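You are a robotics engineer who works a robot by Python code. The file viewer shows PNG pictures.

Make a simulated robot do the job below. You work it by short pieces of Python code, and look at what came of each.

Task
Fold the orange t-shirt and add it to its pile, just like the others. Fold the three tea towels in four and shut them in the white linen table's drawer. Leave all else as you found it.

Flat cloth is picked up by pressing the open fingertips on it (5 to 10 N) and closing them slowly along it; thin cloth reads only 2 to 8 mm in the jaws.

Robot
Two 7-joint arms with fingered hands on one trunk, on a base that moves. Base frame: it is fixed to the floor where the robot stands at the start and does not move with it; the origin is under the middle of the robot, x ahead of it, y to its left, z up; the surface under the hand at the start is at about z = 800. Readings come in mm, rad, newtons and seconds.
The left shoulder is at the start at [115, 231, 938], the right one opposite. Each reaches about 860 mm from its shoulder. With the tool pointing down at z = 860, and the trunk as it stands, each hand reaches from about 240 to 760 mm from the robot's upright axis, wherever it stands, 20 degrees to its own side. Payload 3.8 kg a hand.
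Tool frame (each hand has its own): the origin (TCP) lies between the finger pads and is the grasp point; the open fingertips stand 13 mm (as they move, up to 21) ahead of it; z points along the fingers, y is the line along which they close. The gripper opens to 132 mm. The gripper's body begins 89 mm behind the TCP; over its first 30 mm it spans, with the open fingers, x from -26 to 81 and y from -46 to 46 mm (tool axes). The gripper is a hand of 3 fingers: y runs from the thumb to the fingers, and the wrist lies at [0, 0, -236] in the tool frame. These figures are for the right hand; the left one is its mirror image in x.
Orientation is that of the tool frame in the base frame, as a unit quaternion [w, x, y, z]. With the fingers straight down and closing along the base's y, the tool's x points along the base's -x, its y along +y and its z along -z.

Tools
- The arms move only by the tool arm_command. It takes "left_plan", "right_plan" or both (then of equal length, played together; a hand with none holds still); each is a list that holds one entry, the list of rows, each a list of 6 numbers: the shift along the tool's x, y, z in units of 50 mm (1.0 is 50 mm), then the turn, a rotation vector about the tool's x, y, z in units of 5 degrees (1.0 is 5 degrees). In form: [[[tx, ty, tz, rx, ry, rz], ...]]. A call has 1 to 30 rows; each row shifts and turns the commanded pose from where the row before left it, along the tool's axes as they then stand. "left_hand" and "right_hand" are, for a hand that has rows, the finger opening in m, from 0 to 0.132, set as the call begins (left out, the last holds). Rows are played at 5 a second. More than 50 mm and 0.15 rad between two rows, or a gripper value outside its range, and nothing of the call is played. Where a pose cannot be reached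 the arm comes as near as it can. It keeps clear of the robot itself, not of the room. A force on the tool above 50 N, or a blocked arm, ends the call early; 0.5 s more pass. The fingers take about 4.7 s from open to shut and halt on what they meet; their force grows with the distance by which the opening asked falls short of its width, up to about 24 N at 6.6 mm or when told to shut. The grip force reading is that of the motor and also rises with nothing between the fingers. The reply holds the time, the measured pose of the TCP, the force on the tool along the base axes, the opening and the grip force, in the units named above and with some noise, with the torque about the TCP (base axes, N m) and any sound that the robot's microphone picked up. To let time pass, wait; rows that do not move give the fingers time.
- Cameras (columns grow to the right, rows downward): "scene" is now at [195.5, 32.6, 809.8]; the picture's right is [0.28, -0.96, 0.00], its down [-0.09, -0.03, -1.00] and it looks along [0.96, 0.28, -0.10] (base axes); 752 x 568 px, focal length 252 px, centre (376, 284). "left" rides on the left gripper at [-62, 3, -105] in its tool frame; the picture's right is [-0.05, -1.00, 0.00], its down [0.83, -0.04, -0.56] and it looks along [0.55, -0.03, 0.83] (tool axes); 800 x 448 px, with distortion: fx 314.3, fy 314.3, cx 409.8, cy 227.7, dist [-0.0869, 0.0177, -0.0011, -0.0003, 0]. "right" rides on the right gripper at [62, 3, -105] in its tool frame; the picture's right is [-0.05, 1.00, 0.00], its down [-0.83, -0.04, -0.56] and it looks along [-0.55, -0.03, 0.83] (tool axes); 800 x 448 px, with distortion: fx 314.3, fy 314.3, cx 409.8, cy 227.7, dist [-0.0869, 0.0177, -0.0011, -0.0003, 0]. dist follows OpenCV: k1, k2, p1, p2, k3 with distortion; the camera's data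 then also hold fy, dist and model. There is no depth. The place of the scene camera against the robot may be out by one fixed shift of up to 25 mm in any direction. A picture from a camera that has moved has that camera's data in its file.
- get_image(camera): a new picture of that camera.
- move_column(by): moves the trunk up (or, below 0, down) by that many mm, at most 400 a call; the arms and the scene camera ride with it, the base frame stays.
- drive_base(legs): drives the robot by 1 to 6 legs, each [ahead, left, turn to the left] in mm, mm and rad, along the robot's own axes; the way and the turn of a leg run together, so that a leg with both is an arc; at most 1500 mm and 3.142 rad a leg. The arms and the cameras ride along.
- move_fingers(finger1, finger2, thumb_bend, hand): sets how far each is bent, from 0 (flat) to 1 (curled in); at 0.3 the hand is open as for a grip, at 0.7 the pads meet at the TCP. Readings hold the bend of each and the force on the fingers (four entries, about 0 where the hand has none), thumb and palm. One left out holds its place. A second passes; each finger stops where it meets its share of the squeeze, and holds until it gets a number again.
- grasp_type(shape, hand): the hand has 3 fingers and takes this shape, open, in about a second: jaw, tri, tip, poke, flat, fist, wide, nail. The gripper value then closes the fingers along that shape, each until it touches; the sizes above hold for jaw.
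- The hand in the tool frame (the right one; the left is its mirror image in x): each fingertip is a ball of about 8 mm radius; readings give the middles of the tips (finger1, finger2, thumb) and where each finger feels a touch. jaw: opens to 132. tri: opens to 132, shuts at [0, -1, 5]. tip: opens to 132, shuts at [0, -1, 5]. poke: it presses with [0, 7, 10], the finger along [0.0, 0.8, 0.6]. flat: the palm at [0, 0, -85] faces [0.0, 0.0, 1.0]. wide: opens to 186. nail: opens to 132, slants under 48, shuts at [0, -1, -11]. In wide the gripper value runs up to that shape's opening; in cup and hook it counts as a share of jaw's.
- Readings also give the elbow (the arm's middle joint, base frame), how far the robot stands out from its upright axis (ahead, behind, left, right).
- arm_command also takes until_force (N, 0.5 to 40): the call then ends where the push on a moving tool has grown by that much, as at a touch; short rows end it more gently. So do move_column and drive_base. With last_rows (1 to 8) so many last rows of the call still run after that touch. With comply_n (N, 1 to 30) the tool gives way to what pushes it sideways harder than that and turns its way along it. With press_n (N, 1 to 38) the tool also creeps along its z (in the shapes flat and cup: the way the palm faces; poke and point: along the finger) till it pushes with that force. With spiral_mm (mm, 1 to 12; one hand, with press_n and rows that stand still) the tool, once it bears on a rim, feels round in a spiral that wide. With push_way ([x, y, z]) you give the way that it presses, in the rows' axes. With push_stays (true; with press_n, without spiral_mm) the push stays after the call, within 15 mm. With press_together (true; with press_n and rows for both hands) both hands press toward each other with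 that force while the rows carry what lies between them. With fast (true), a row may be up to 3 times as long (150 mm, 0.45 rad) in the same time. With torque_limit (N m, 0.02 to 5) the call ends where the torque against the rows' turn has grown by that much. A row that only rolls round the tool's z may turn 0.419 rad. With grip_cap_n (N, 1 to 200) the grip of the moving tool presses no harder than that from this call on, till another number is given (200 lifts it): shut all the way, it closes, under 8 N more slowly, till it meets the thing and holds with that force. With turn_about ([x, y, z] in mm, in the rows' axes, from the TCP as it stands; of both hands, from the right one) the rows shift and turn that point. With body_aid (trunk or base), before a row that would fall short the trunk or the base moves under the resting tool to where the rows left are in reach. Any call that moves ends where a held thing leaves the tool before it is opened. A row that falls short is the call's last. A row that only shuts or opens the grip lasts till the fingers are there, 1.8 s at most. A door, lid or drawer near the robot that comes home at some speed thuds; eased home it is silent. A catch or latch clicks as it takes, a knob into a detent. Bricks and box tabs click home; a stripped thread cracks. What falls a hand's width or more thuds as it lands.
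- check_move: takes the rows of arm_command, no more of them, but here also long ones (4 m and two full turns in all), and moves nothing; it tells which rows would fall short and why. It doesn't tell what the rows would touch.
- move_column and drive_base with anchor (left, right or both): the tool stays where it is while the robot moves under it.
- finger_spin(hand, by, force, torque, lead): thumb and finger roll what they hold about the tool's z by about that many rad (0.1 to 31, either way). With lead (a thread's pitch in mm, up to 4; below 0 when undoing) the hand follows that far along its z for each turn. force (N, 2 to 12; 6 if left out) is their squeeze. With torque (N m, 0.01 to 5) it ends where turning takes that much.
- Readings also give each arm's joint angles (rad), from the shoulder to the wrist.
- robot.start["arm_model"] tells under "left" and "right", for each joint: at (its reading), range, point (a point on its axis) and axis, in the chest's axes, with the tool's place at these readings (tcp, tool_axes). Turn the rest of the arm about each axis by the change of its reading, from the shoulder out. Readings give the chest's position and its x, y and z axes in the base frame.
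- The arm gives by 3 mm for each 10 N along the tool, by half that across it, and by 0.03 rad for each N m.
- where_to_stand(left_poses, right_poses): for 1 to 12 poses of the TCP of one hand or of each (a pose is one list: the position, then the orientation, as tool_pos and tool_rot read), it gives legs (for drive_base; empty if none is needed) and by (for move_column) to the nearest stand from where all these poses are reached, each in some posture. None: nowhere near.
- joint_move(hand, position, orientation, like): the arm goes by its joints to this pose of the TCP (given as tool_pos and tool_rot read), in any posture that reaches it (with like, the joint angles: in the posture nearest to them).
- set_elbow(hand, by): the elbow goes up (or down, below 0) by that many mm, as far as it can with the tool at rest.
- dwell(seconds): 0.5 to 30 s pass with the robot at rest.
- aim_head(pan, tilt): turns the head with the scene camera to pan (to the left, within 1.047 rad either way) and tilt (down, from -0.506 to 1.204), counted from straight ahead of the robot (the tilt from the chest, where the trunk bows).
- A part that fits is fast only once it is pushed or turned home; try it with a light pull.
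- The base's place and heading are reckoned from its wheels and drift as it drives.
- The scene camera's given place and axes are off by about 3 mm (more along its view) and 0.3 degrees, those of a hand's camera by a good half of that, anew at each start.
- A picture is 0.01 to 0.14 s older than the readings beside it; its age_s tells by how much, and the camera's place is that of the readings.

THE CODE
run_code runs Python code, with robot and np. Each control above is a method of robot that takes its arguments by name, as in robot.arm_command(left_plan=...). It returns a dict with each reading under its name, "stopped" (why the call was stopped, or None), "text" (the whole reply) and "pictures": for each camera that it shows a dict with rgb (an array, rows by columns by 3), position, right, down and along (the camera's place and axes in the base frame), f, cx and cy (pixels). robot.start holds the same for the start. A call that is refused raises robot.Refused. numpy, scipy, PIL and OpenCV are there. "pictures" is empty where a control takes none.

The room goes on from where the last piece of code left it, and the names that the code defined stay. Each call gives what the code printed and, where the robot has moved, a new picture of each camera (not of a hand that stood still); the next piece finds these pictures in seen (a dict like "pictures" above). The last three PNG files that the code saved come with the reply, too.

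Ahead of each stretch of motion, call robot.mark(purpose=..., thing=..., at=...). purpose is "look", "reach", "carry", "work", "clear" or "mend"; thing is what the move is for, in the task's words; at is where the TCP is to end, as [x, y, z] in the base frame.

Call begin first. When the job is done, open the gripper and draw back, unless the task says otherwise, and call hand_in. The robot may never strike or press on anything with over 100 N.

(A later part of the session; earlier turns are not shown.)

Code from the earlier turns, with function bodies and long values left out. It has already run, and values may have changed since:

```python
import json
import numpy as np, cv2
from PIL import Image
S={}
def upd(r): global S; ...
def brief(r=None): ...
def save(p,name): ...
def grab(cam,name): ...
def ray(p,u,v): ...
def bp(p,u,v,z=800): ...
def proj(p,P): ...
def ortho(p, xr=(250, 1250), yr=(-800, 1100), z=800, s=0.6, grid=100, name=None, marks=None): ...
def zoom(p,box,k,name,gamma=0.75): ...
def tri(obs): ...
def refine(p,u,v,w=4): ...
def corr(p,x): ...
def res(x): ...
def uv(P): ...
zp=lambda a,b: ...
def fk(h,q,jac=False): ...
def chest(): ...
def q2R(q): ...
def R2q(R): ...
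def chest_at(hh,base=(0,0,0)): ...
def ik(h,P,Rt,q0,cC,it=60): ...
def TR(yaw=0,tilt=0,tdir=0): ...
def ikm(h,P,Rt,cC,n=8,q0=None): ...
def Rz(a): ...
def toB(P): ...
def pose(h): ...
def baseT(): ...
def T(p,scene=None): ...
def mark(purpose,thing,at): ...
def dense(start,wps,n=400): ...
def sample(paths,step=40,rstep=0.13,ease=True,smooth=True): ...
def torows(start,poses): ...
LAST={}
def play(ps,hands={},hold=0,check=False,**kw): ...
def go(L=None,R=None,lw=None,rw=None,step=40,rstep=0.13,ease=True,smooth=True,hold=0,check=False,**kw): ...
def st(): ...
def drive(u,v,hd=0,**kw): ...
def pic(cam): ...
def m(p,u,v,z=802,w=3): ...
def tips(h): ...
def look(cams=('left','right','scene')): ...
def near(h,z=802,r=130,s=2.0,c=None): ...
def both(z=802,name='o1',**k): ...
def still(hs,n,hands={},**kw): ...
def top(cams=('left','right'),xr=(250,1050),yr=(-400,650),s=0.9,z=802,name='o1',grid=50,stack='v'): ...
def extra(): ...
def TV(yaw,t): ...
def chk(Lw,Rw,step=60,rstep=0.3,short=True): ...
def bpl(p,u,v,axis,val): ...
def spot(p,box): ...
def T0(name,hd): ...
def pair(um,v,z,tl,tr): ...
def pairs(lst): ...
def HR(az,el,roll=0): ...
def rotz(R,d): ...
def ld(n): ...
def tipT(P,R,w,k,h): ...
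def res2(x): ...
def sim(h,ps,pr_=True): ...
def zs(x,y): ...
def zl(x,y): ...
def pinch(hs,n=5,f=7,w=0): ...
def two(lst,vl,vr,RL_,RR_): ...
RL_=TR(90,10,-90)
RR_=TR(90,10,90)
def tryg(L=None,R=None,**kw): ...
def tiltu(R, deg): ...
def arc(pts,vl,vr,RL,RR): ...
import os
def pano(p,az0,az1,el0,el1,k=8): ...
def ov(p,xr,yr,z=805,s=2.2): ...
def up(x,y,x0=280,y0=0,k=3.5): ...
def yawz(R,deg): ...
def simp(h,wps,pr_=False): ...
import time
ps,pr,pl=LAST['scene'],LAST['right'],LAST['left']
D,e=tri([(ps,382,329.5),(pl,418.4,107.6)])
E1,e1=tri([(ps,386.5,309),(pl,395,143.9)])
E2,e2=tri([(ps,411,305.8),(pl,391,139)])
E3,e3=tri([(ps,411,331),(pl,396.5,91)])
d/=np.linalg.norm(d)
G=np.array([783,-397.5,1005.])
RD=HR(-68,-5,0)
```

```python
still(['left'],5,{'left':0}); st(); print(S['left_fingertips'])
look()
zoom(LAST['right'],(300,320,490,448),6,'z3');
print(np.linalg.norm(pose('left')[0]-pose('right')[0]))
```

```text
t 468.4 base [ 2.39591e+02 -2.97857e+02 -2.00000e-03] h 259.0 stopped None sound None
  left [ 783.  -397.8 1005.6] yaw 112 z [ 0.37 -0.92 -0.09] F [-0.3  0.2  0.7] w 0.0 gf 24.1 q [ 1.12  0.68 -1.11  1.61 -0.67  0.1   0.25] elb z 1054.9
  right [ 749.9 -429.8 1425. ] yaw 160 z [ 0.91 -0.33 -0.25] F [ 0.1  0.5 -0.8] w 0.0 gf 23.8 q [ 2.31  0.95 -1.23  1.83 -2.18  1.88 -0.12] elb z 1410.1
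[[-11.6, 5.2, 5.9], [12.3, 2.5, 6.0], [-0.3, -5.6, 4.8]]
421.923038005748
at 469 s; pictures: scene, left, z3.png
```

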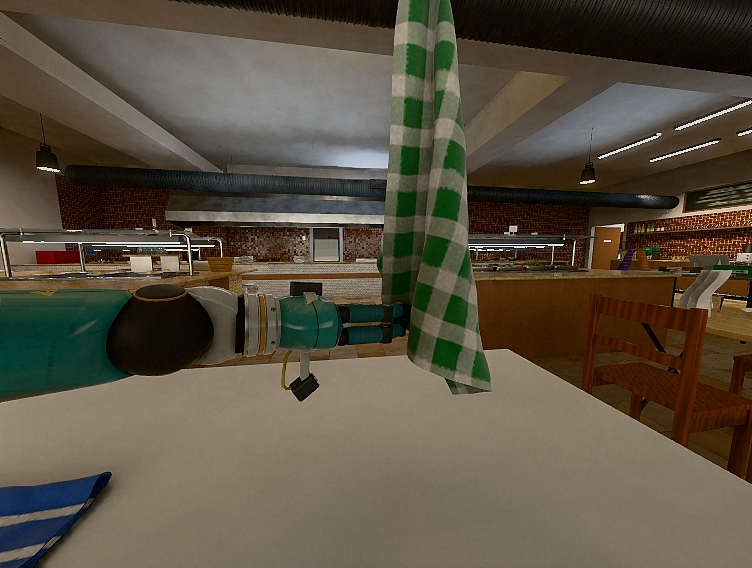

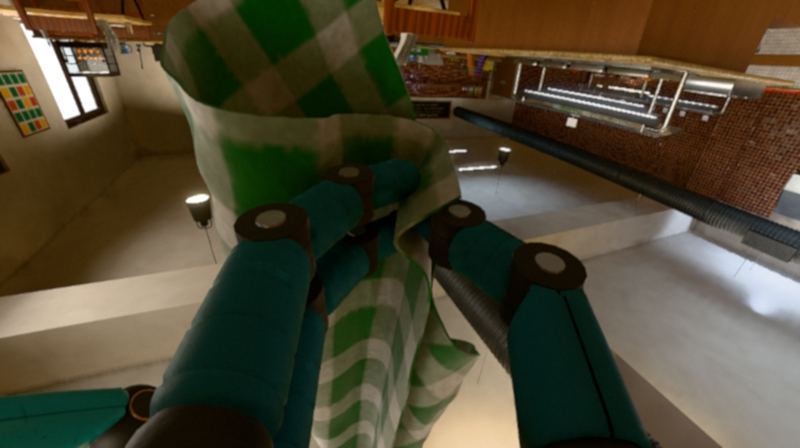

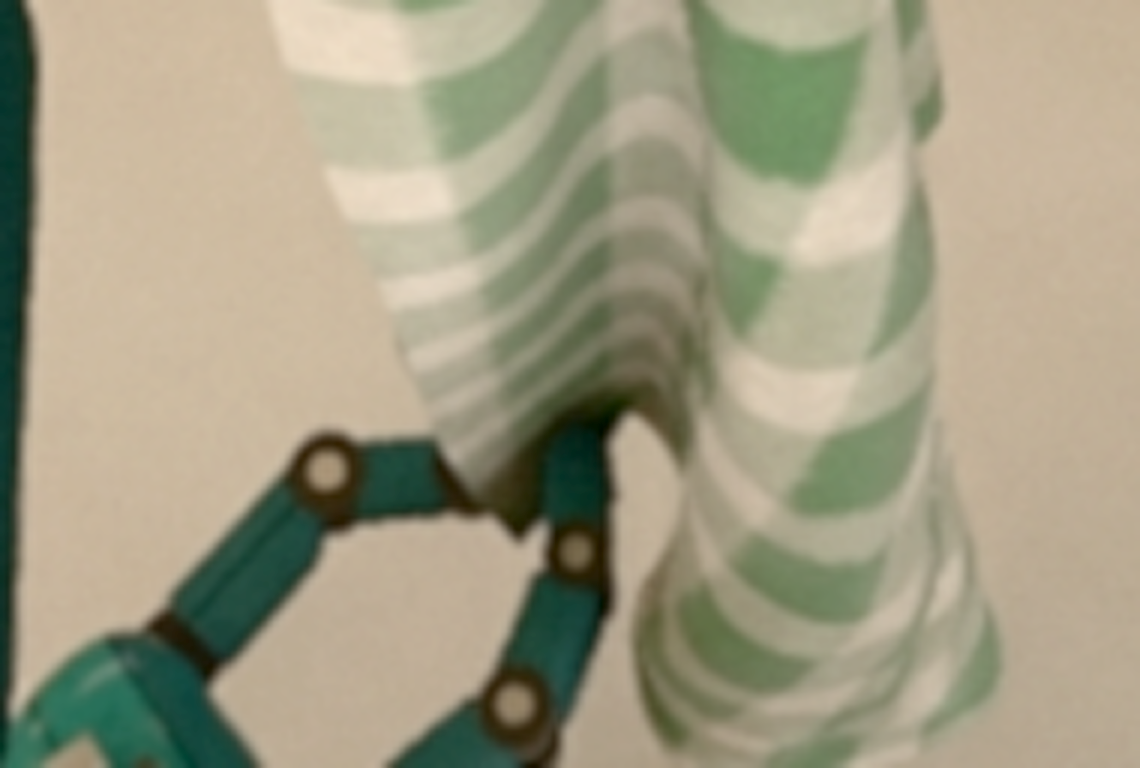

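```python
Lw=[([795,-290,1035],HR(-76,-28,0)),([812,-180,1090],HR(-85,-55,0)),([825,-113,1130],RL_)]
Rw=[([775,-480,1375],HR(-42,-42,0)),([802,-525,1270],HR(-72,-74,0)),([825,-535,1130],RR_)]
ps_=sample({'left':Lw,'right':Rw},step=32,rstep=0.11)
print([round(np.linalg.norm(a[0]-b[0])) for a,b in zip(ps_['left'],ps_['right'])])
mark('work','green tea towel',[825,-113,1130])
r=tryg(L=Lw,R=Rw,step=32,rstep=0.11,hold=1); st(); extra()
if r: r=robot.aim_head(pan=-0.05,tilt=0.6); upd(r)
look(); print(S['left_fingertips'],S['right_fingertips'])
```

```text
[418, 411, 405, 399, 394, 391, 388, 386, 385, 384, 385, 386, 388, 391, 394, 399, 407, 416, 422]
19 rows; every row is in reach
left fingertips at the last pose, as now bent (base frame): [[826.0, 9.0, 1122.0], [831.0, -14.0, 1127.0], [838.0, -1.0, 1125.0]]
right fingertips at the last pose, as now bent (base frame): [[886.0, -431.0, 1122.0], [884.0, -407.0, 1127.0], [896.0, -418.0, 1126.0]]
t 472.7 base [ 2.39591e+02 -2.97857e+02 -2.00000e-03] h 259.0 stopped None sound None
  left [ 824.7 -113.6 1130.5] yaw 90 z [ 0.01 -0.17 -0.98] F [-0.3 -1.7  0.3] w 0.0 gf 24.8 q [ 2.06  0.87 -1.71  0.96 -0.94  1.55  0.48] elb z 1330.0
  right [ 824.2 -534.7 1129.8] yaw 90 z [-0.    0.17 -0.98] F [ 0.1  1.9 -0.3] w 0.0 gf 24.1 q [ 1.99  0.95 -1.62  0.95 -1.02  1.62  0.41] elb z 1317.0
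   >> stops so far: 1
[[-11.7, 2.8, 5.2], [11.9, 1.6, 5.9], [-0.7, -2.8, 4.0]] [[12.4, 3.2, 5.3], [-11.6, 2.4, 3.9], [-0.1, -8.3, 3.5]]
at 475 s; pictures: scene, right, left
```

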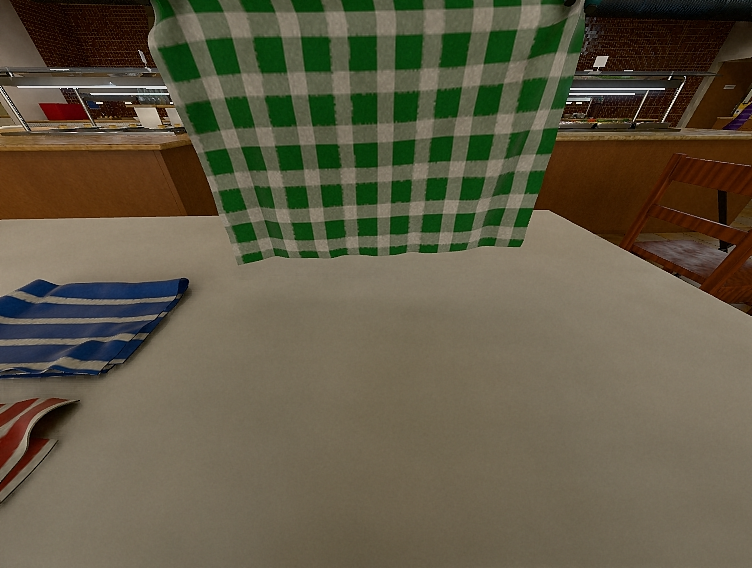

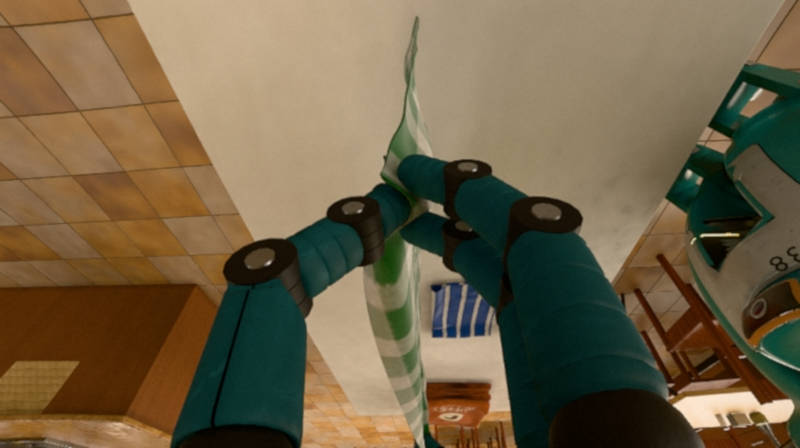

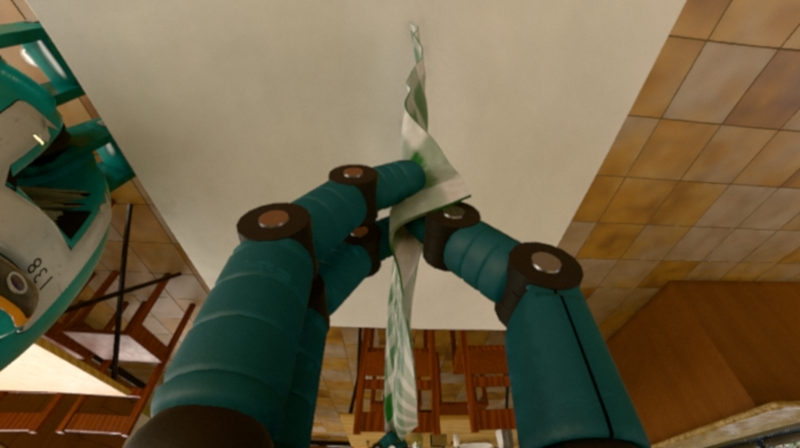

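```python
ps,pr,pl=LAST['scene'],LAST['right'],LAST['left']
C1,e1=tri([(ps,238,265),(pl,413,24)]); C2,e2=tri([(ps,523,247),(pr,417,16)]); print(C1.round(0),e1,C2.round(0),e2)
print([bpl(ps,x,y,0,825).tolist() for x,y in((238,265),(300,259),(380,255),(450,251),(523,247))])
```

```text
[ 826. -102.  824.] [array([ 1.3, -0.6]), array([-1. , -1.8])] [ 811. -558.  854.] [array([-0.9, -0.3]), array([ 0.7, -1.2])]
[[825.0, -100.0, 824.0], [825.0, -202.0, 833.0], [825.0, -333.0, 837.0], [825.0, -448.0, 842.0], [825.0, -569.0, 847.0]]
at 475 s; pictures: none, as the robot has not moved
```

```python
Lw=[([u,-116,z],RL_) for u,z in((810,1111),(758,1093),(698,1056),(625,993),(548,925))]
Rw=[([u,-532,z],RR_) for u,z in((810,1086),(758,1066),(700,1032),(635,978),(565,914))]
mark('work','green tea towel',[548,-116,925])
r=tryg(L=Lw,R=Rw,step=[16,20,28,32,32],hold=1); st(); extra()
look(); print(S['left_fingertips'],S['right_fingertips'])
top(('scene',),xr=(450,950),yr=(-700,50),s=1.5,name='o1')
```

```text
16 rows; every row is in reach
left fingertips at the last pose, as now bent (base frame): [[553.0, -29.0, 919.0], [557.0, -52.0, 922.0], [561.0, -39.0, 922.0]]
right fingertips at the last pose, as now bent (base frame): [[629.0, -462.0, 906.0], [627.0, -439.0, 912.0], [639.0, -449.0, 910.0]]
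t 478.5 base [ 2.39591e+02 -2.97857e+02 -2.00000e-03] h 259.0 stopped None sound None
  left [ 547.  -113.8  926.2] yaw 90 z [-0.   -0.18 -0.98] F [-0.1 -0.6  0.3] w 0.0 gf 24.1 q [ 1.93  1.35 -1.96  2.4  -1.53  0.89  1.32] elb z 1304.0
  right [ 564.8 -530.9  914.8] yaw 90 z [ 0.    0.17 -0.99] F [-0.3  0.7 -0.1] w 0.0 gf 24.3 q [ 1.76  1.49 -1.85  2.33 -1.52  0.96  1.11] elb z 1279.0
   >> stops so far: 1
[[-11.7, 2.8, 5.2], [11.9, 1.6, 5.9], [-0.7, -1.8, 4.5]] [[12.4, 3.2, 5.3], [-11.6, 2.4, 3.9], [-0.1, -8.3, 3.5]]
at 479 s; pictures: scene, right, left, o1.png
```

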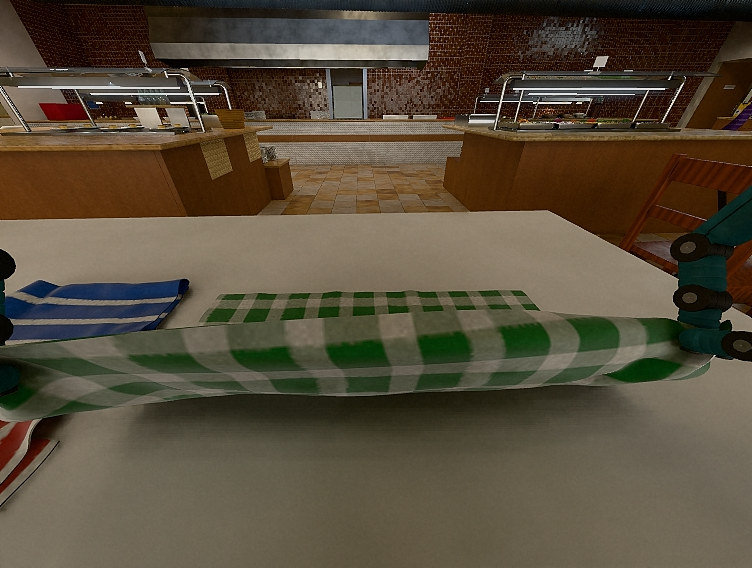

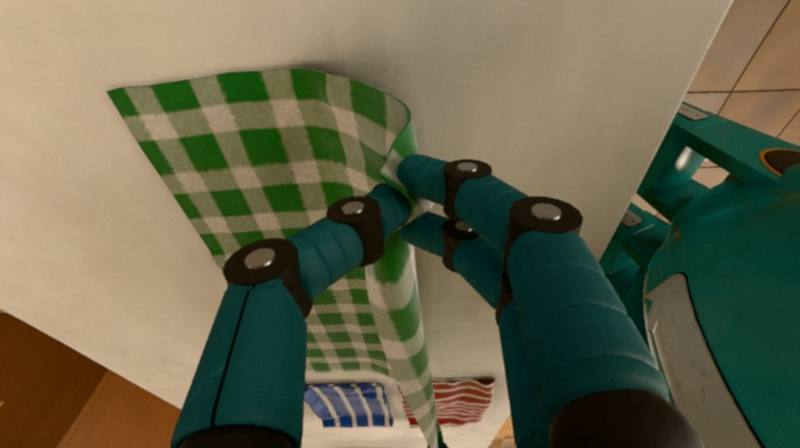

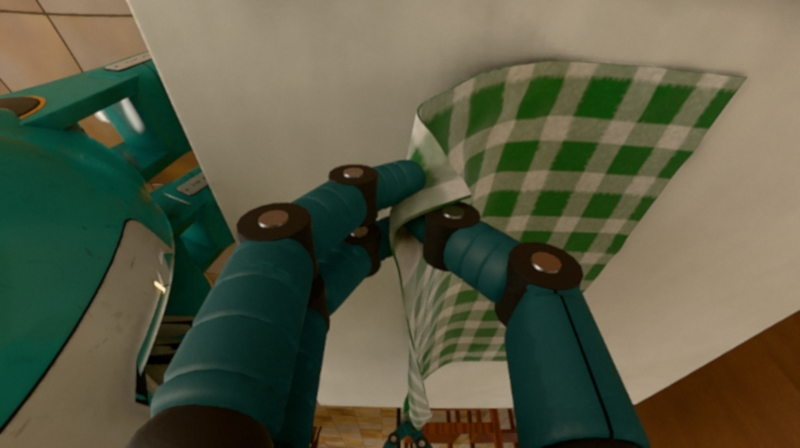

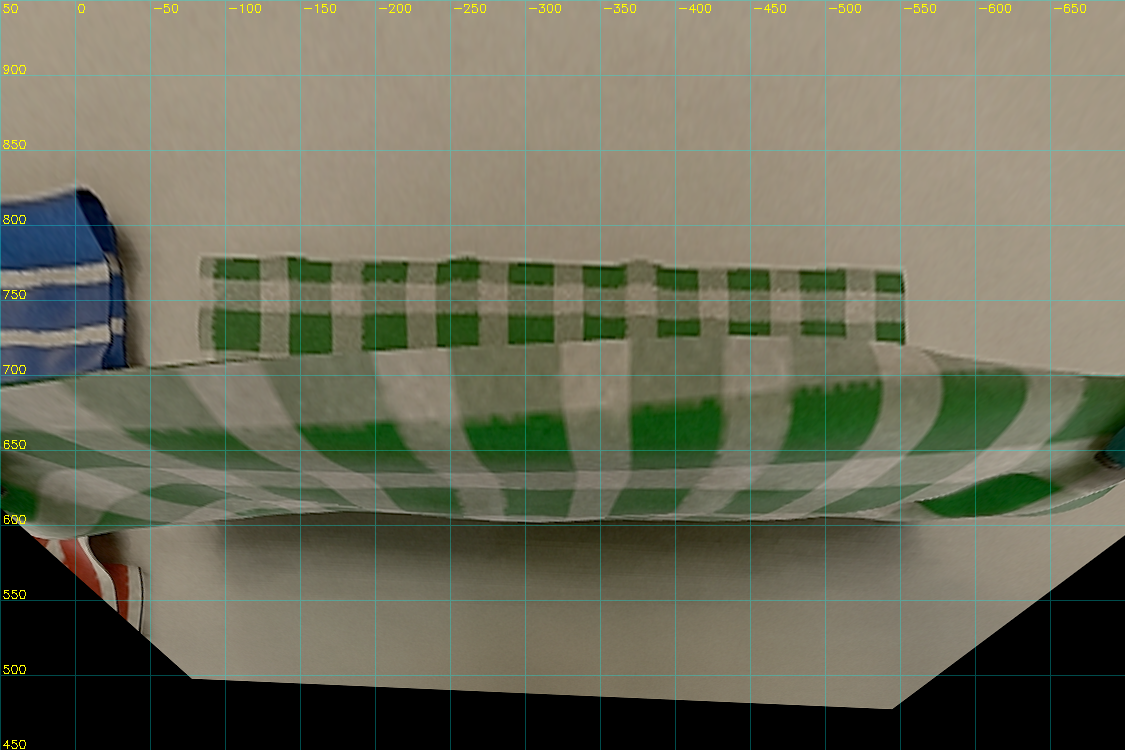

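```python
print(m(LAST['left'],747,77,w=0),m(LAST['right'],107,92,w=0))
Lw=[([u,-113,z],tiltu(RL_,t)) for u,z,t in((582,930,2),(632,932,8),(690,902,16),(726,860,22),(742,827,25))]
Rw=[([u,-529,z],tiltu(RR_,t)) for u,z,t in((592,908,0),(628,905,-1),(674,885,-3),(709,858,-5),(720,829,-6))]
mark('work','green tea towel',[742,-113,827])
r=tryg(L=Lw,R=Rw,step=28,hold=1); st(); extra()
look()
top(('scene',),xr=(450,950),yr=(-700,50),s=1.5,name='o1')
```

```text
[779. -85.] [ 766. -551.]
10 rows; every row is in reach
left fingertips at the last pose, as now bent (base frame): [[744.0, -2.0, 821.0], [749.0, -25.0, 824.0], [751.0, -13.0, 822.0]]
right fingertips at the last pose, as now bent (base frame): [[783.0, -439.0, 819.0], [780.0, -416.0, 825.0], [792.0, -426.0, 824.0]]
t 481.4 base [ 2.39591e+02 -2.97857e+02 -2.00000e-03] h 259.0 stopped None sound None
  left [ 741.8 -113.5  826.3] yaw 90 z [-0.42 -0.17 -0.89] F [-0.1  0.   0.7] w 0.0 gf 24.1 q [ 1.55  0.62 -1.8   0.82 -0.86  1.46  0.37] elb z 1155.9
  right [ 719.4 -528.9  827.8] yaw 90 z [ 0.1   0.18 -0.98] F [-0.1  0.4 -0.3] w 0.0 gf 24.2 q [ 1.58  1.14 -1.82  1.73 -1.47  0.8   0.84] elb z 1218.1
   >> stops so far: 1
at 482 s; pictures: scene, right, left, o1.png
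```

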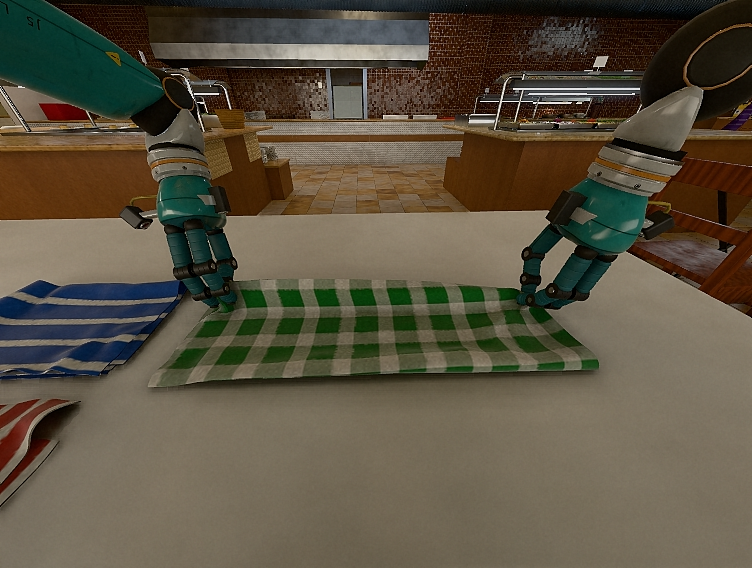

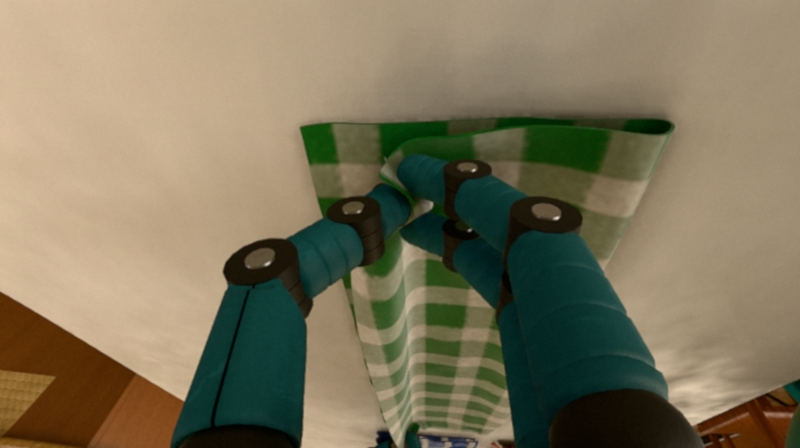

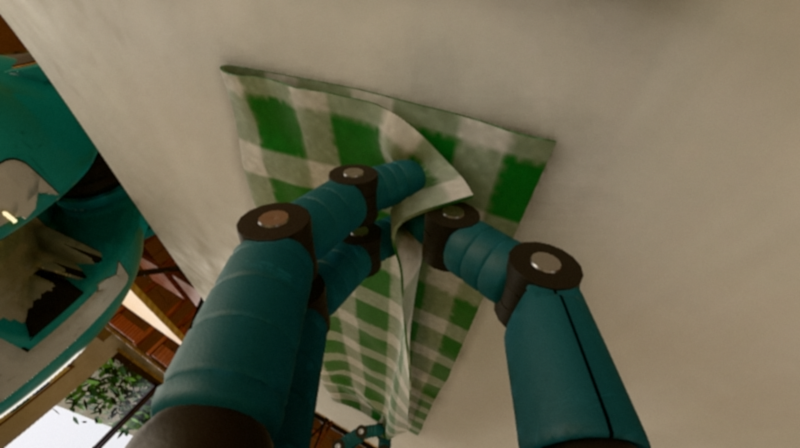

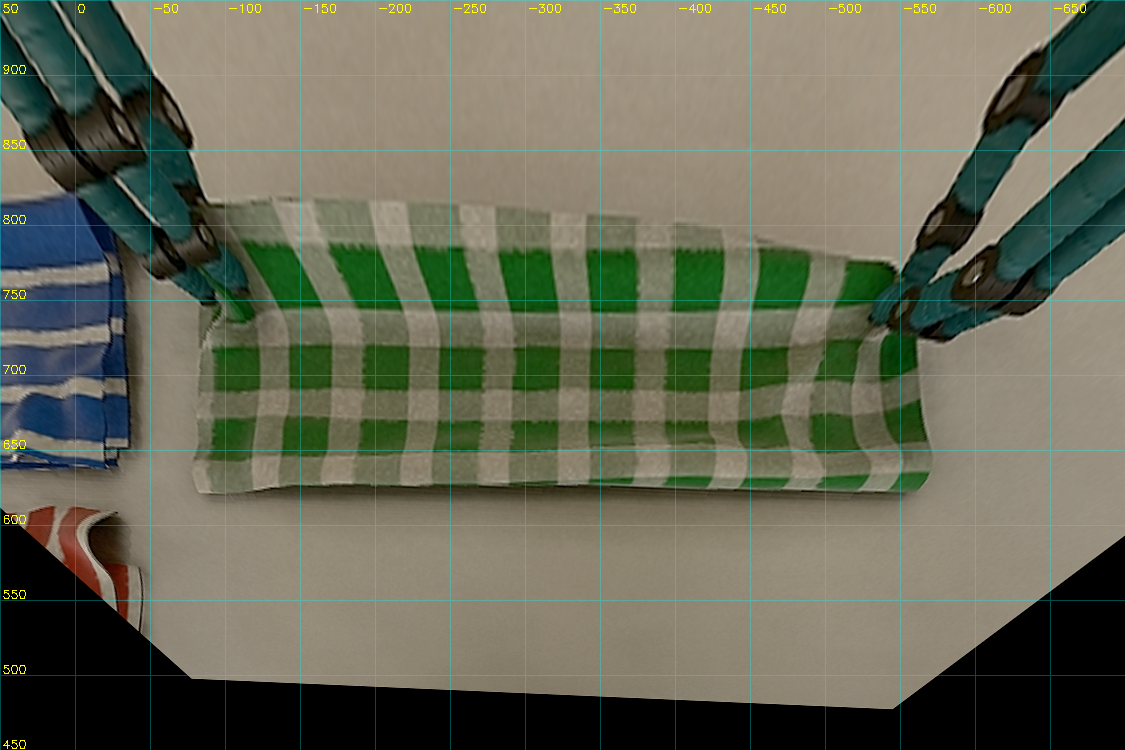

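```python
mark('clear','green tea towel',[770,-115,905])
go(L=[([743,-113,830],tiltu(RL_,23))],R=[([721,-529,831],tiltu(RR_,-6))],lw=26,rw=26,hold=3)
Lw=[([778,-111,832],tiltu(RL_,14)),([775,-125,905],tiltu(RL_,2))]
Rw=[([752,-533,833],tiltu(RR_,-6)),([750,-575,915],RR_)]
r=tryg(L=Lw,R=Rw,step=[14,30]); st(); extra()
look()
top(('scene',),xr=(450,950),yr=(-700,50),s=1.5,name='o1')
```

```text
7 rows; every row is in reach
left fingertips at the last pose, as now bent (base frame): [[762.0, -12.0, 899.0], [766.0, -36.0, 903.0], [808.0, -18.0, 901.0]]
right fingertips at the last pose, as now bent (base frame): [[800.0, -483.0, 908.0], [797.0, -460.0, 912.0], [842.0, -466.0, 911.0]]
t 484.9 base [ 2.39591e+02 -2.97857e+02 -2.00000e-03] h 259.0 stopped None sound None
  left [ 775.3 -125.5  904.9] yaw 90 z [-0.03 -0.17 -0.99] F [-0.1  0.4  0.6] w 28.7 gf 0.0 q [ 1.79  0.9  -1.87  1.38 -1.06  1.05  0.65] elb z 1254.8
  right [ 749.2 -574.6  916.1] yaw 90 z [ 0.    0.18 -0.98] F [ 0.2 -0.2  0. ] w 27.3 gf 0.0 q [ 1.67  1.2  -1.73  1.53 -1.18  1.11  0.54] elb z 1248.9
   >> stops so far: 1
at 485 s; pictures: scene, right, left, o1.png
```

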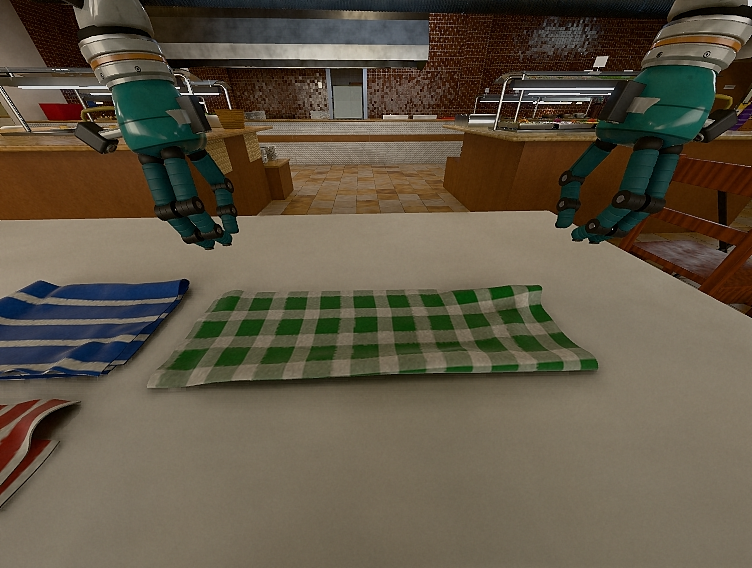

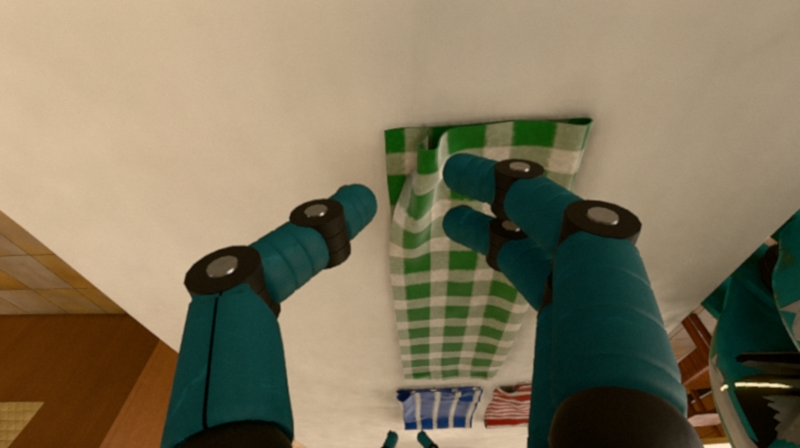

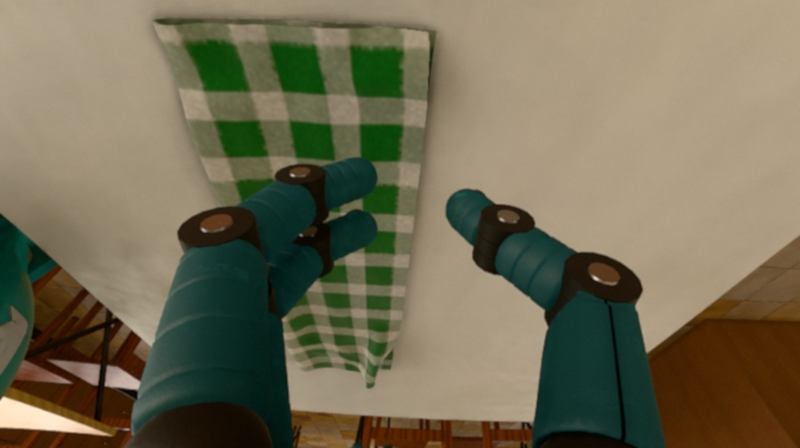

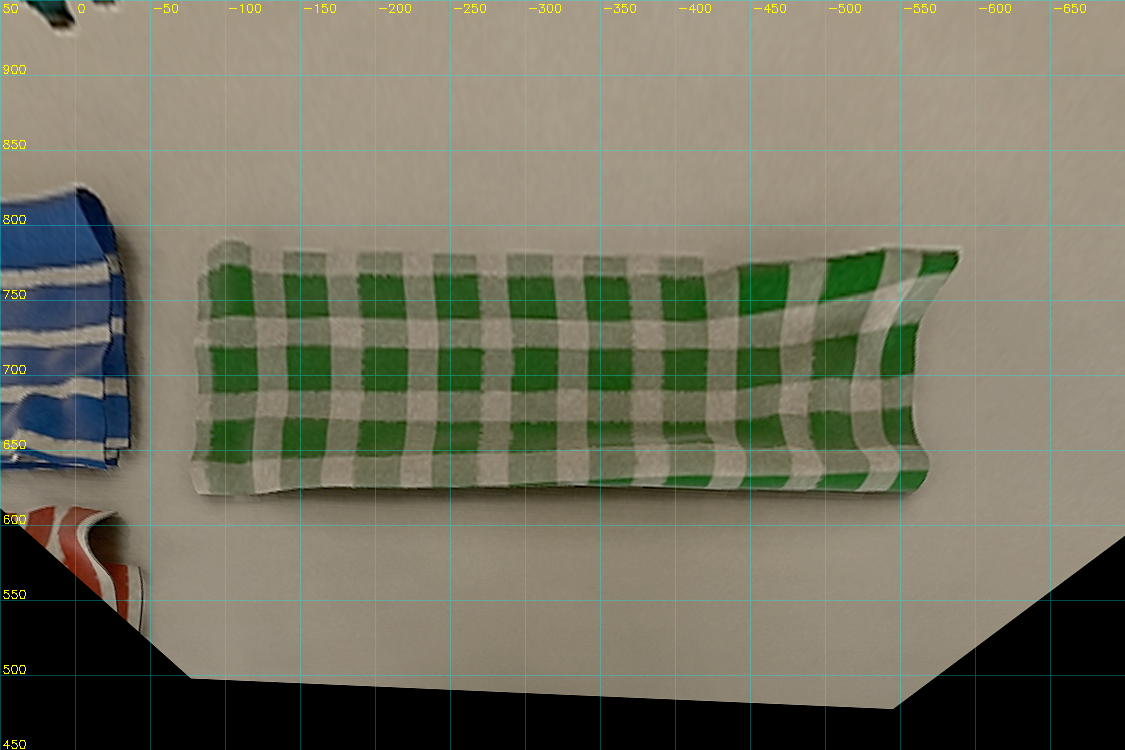

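```python
Image.fromarray(np.vstack([pano(ld(n),60,-65,-22,5,12) for n in('232_left','277_right','286_right')])).save('z1.png')
names=sorted(set(f[:-5] for f in os.listdir('pics') if f.endswith('.json')))
for n in names[413:]:
    j=json.load(open('pics/'+n+'.json'))
    a=np.array(j['along']); az=np.degrees(np.arctan2(a[1],a[0])-0.135); el=np.degrees(np.arcsin(a[2]))
    if el>-30 or j['position'][2]>1300: print(n,round(az),round(el),np.round(j['position']),end=' | ')
```

```text
466_left -63 -6 [ 642.   74. 1020.] | 467_right -8 -49 [ 722. -284. 1493.] | 469_left -63 -7 [ 642.   74. 1020.] | 469_right -8 -49 [ 722. -284. 1493.] | 471_left -63 -7 [ 642.   74. 1020.] | 472_right -8 -49 [ 722. -284. 1493.] | 473_scene -6 -6 [ 502. -243. 1098.] | 474_left -63 -7 [ 642.   74. 1020.] | 474_right -8 -49 [ 722. -284. 1493.] | 474_scene -6 -6 [ 502. -243. 1098.] | 475_left -63 -7 [ 642.   74. 1020.] | 476_right -8 -49 [ 722. -284. 1493.] | 477_scene -6 -6 [ 502. -243. 1098.] | 480_left -63 -7 [ 642.   74. 1020.] | 481_right 88 -48 [ 791. -368. 1492.] | 482_scene -6 -6 [ 502. -243. 1100.] | 483_left -63 -7 [ 642.   74. 1020.] | 483_right 88 -48 [ 791. -368. 1492.] | 483_scene -6 -6 [ 502. -243. 1100.] | 484_left -63 -7 [ 642.   74. 1020.] | 485_right 88 -48 [ 791. -368. 1492.] | 486_scene -6 -6 [ 502. -243. 1100.] | 490_left -63 -7 [ 642.   74. 1020.] | 490_right 88 -48 [ 791. -368. 1492.] | 490_scene -6 -6 [ 502. -243. 1100.] | 493_left -115 28 [760. -60. 985.] | 494_right 127 -49 [ 772. -408. 1494.] | 495_scene -6 -6 [ 502. -243. 1098.] | 496_left -115 28 [760. -60. 985.] | 496_right 127 -49 [ 772. -408. 1494.] | 496_scene -6 -6 [ 502. -243. 1098.] | 497_left -115 28 [760. -60. 985.] | 498_right 127 -49 [ 772. -408. 1494.] | 499_scene -6 -6 [ 502. -243. 1098.] | 502_left -112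 29 [ 702. -181.  986.] | 503_scene -6 -6 [ 502. -243. 1098.] | 504_left -112 29 [ 703. -181.  986.] | 504_right 127 -49 [ 772. -408. 1494.] | 504_scene -6 -6 [ 502. -243. 1098.] | 506_left -112 29 [ 703. -181.  986.] | 507_scene -6 -6 [ 502. -243. 1098.] | 508_left -112 29 [ 703. -181.  986.] | 508_right 127 -49 [ 772. -408. 1494.] | 508_scene -6 -6 [ 502. -243. 1098.] | 513_scene -6 -6 [ 502. -243. 1100.] | 514_scene -6 -6 [ 502. -243. 1100.] | 598_left -83 22 [701.  50. 996.] | 599_right 42 -48 [ 710. -364. 1491.] | 600_scene -9 -7 [ 502. -249. 1097.] | 601_left -83 22 [701.  50. 996.] | 601_right 42 -48 [ 710. -364. 1491.] | 601_scene -9 -7 [ 502. -249. 1097.] | 602_left -83 22 [701.  50. 996.] | 603_right 42 -48 [ 710. -364. 1491.] | 604_scene -9 -7 [ 502. -249. 1097.] | 607_left -83 22 [701.  50. 996.] | 607_right 42 -48 [ 710. -364. 1491.] | 607_scene -9 -7 [ 502. -249. 1097.] | 610_left -60 28 [ 698. -101.  962.] | 611_right -17 -48 [ 715. -310. 1511.] | 612_scene -9 -7 [ 502. -249. 1097.] | 613_left -60 28 [ 698. -101.  962.] | 613_right -17 -48 [ 715. -310. 1511.] | 613_scene -9 -7 [ 502. -249. 1097.] | 614_left -60 28 [ 698. -101.  962.] | 615_right -17 -48 [ 715. -310. 1511.] | 616_scene -9 -7 [ 502. -249. 1097.] | 619_left -66 29 [ 772. -195.  952.] | 620_right -17 -48 [ 715. -310. 1511.] | 621_scene -9 -7 [ 502. -249. 1097.] | 622_left -66 29 [ 772. -195.  952.] | 622_right -17 -48 [ 715. -310. 1511.] | 622_scene -9 -7 [ 502. -249. 1097.] | 624_left -66 29 [ 772. -195.  953.] | 625_right -17 -48 [ 715. -310. 1511.] | 626_scene -9 -7 [ 502. -249. 1097.] | 627_left -66 29 [ 772. -195.  953.] | 627_right -17 -48 [ 715. -310. 1511.] | 627_scene -9 -7 [ 502. -249. 1097.] |
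at 485 s; pictures: z1.png
```

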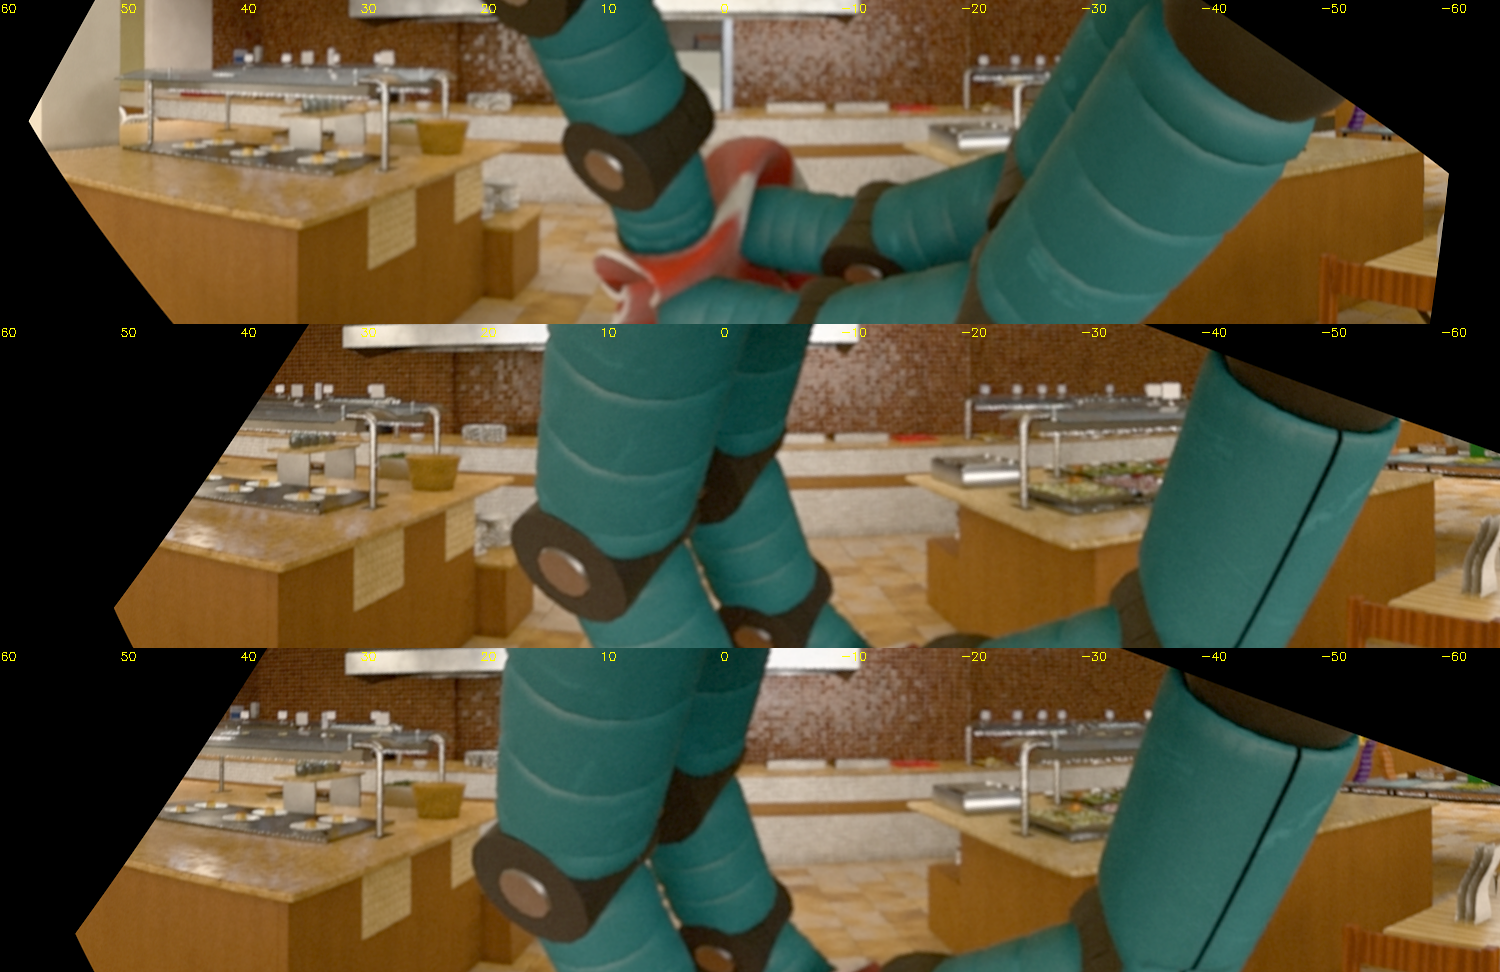

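```python
Image.fromarray(np.vstack([pano(ld(n),72,24,-9,4,30) for n in('006_scene','232_left','473_scene')])).save('z1.png')
def floor(n,xr=(-2500,6000),yr=(-6000,6000),s=0.06):
    p=T(ld(n)) if isinstance(n,str) else n
    return ortho(p,xr=xr,yr=yr,s=s,z=0,grid=1000)
ims=[floor(n) for n in('006_scene','008_scene','473_scene','174_right','481_right','494_right')]
Image.fromarray(np.vstack([np.hstack(ims[i:i+2]) for i in(0,2,4)])).save('z2.png')
```

```text
at 485 s; pictures: z1.png, z2.png
```

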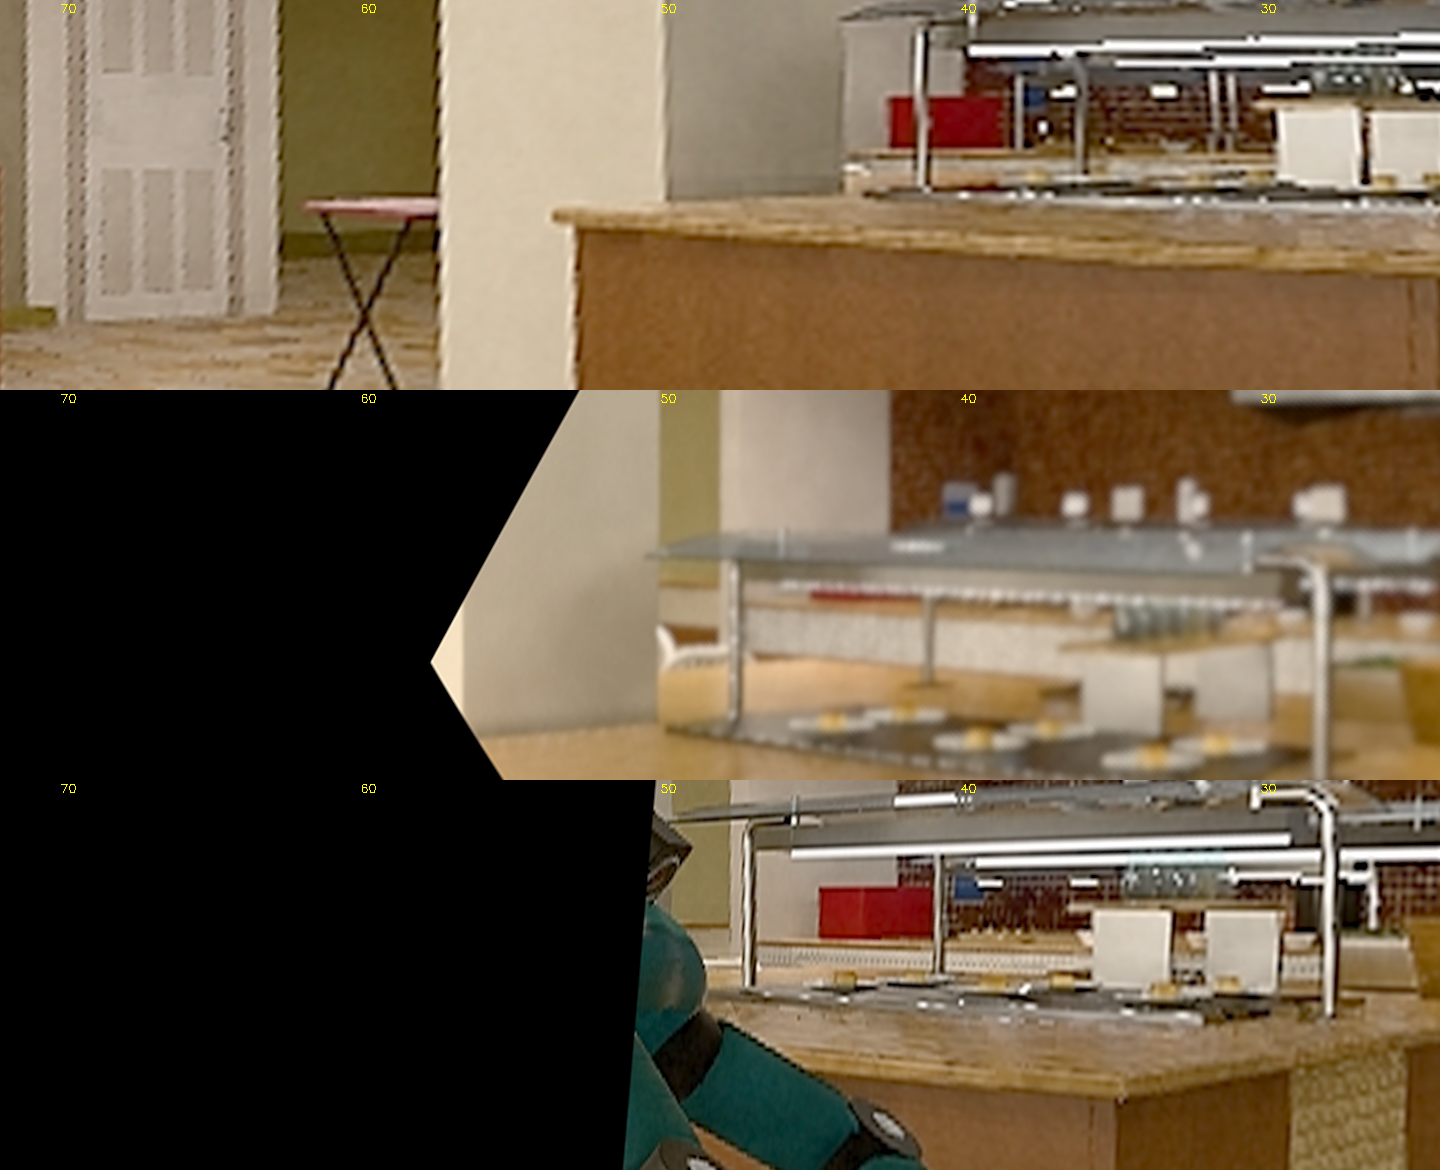

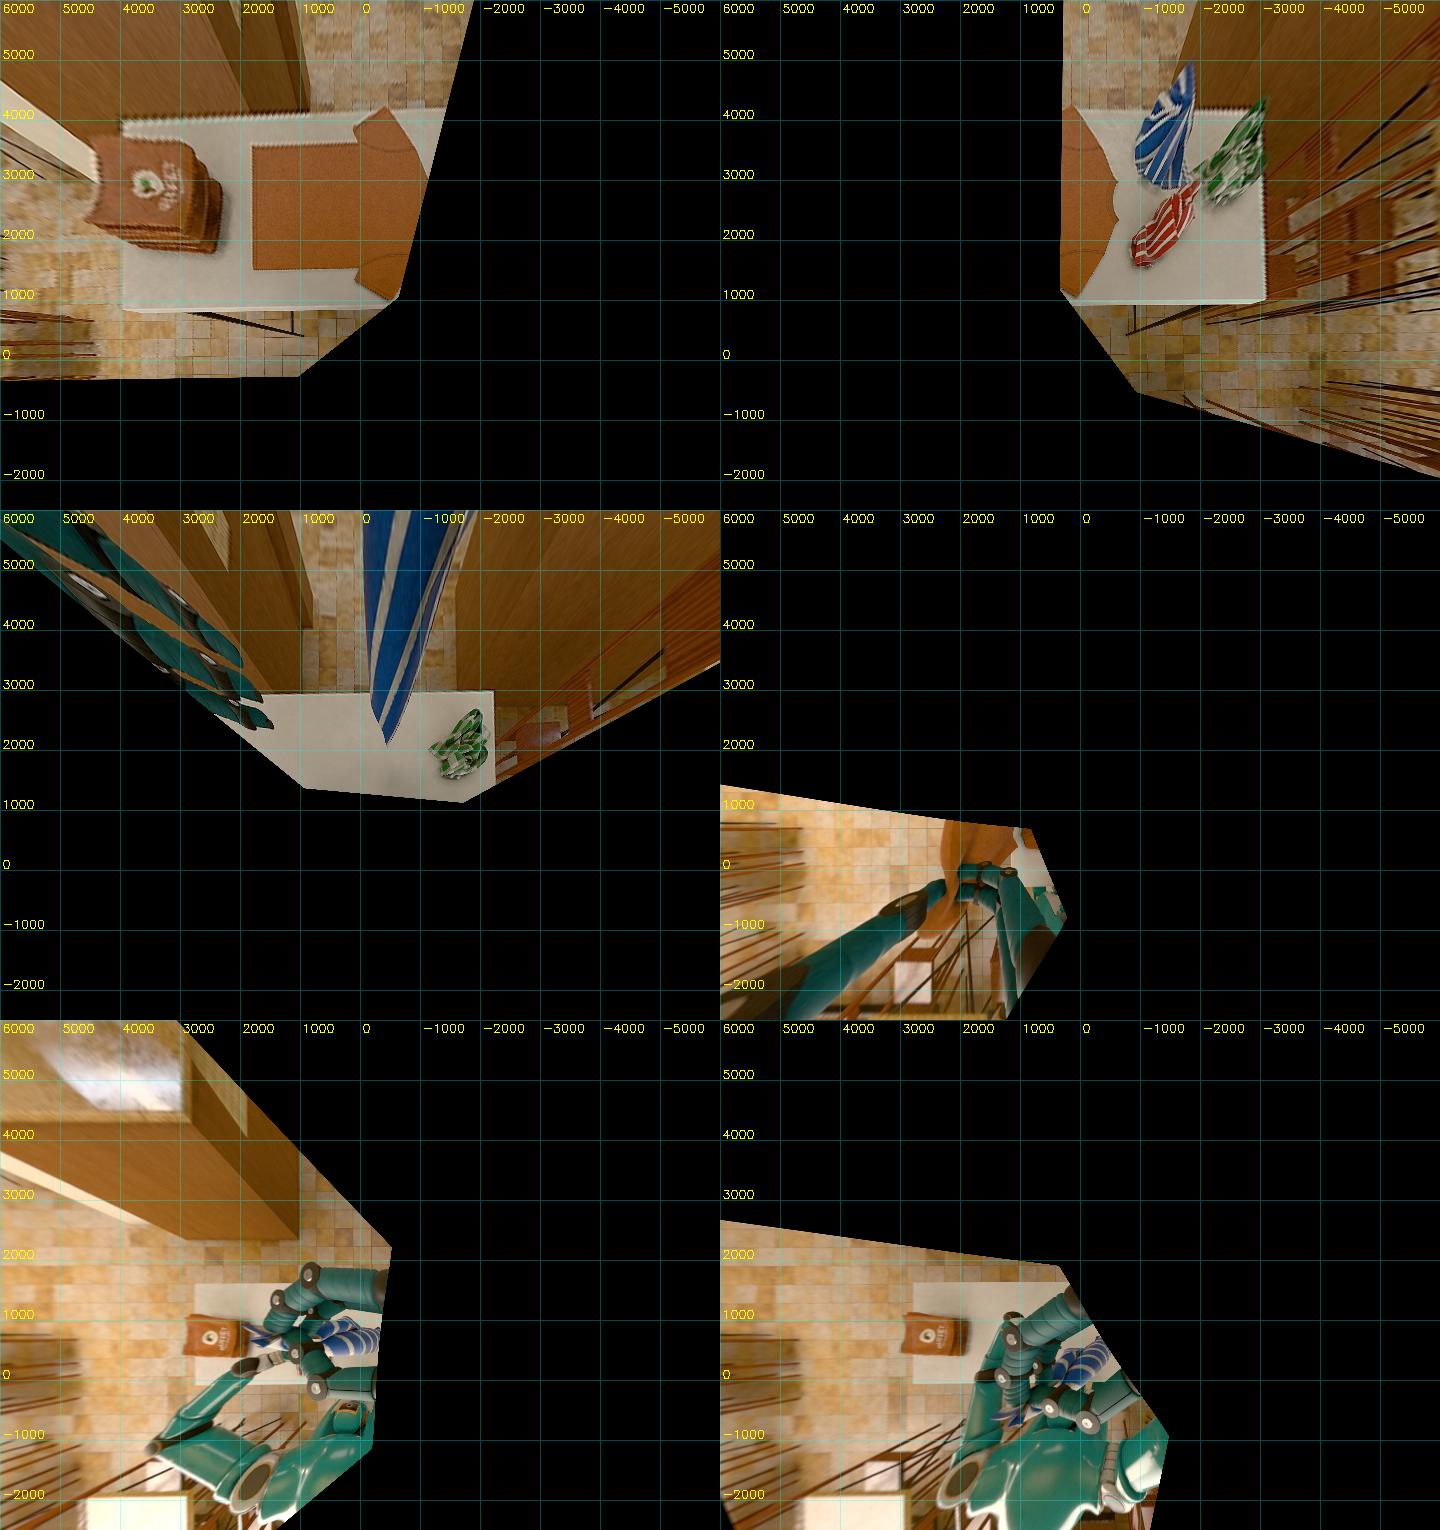

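```python
Image.fromarray(np.vstack([pano(ld(n),-42,-72,-12,1,45) for n in('232_left','286_right')])).save('z1.png')
Image.fromarray(np.vstack([pano(ld(n),-48,-98,-8,3,30) for n in('490_left','610_left','493_left','513_scene')])).save('z2.png')
Image.fromarray(np.vstack([pano(ld(n),56,40,-8,0,60) for n in('232_left','253_left','257_right')])).save('z3.png')
```

```text
at 485 s; pictures: z1.png, z2.png, z3.png
```

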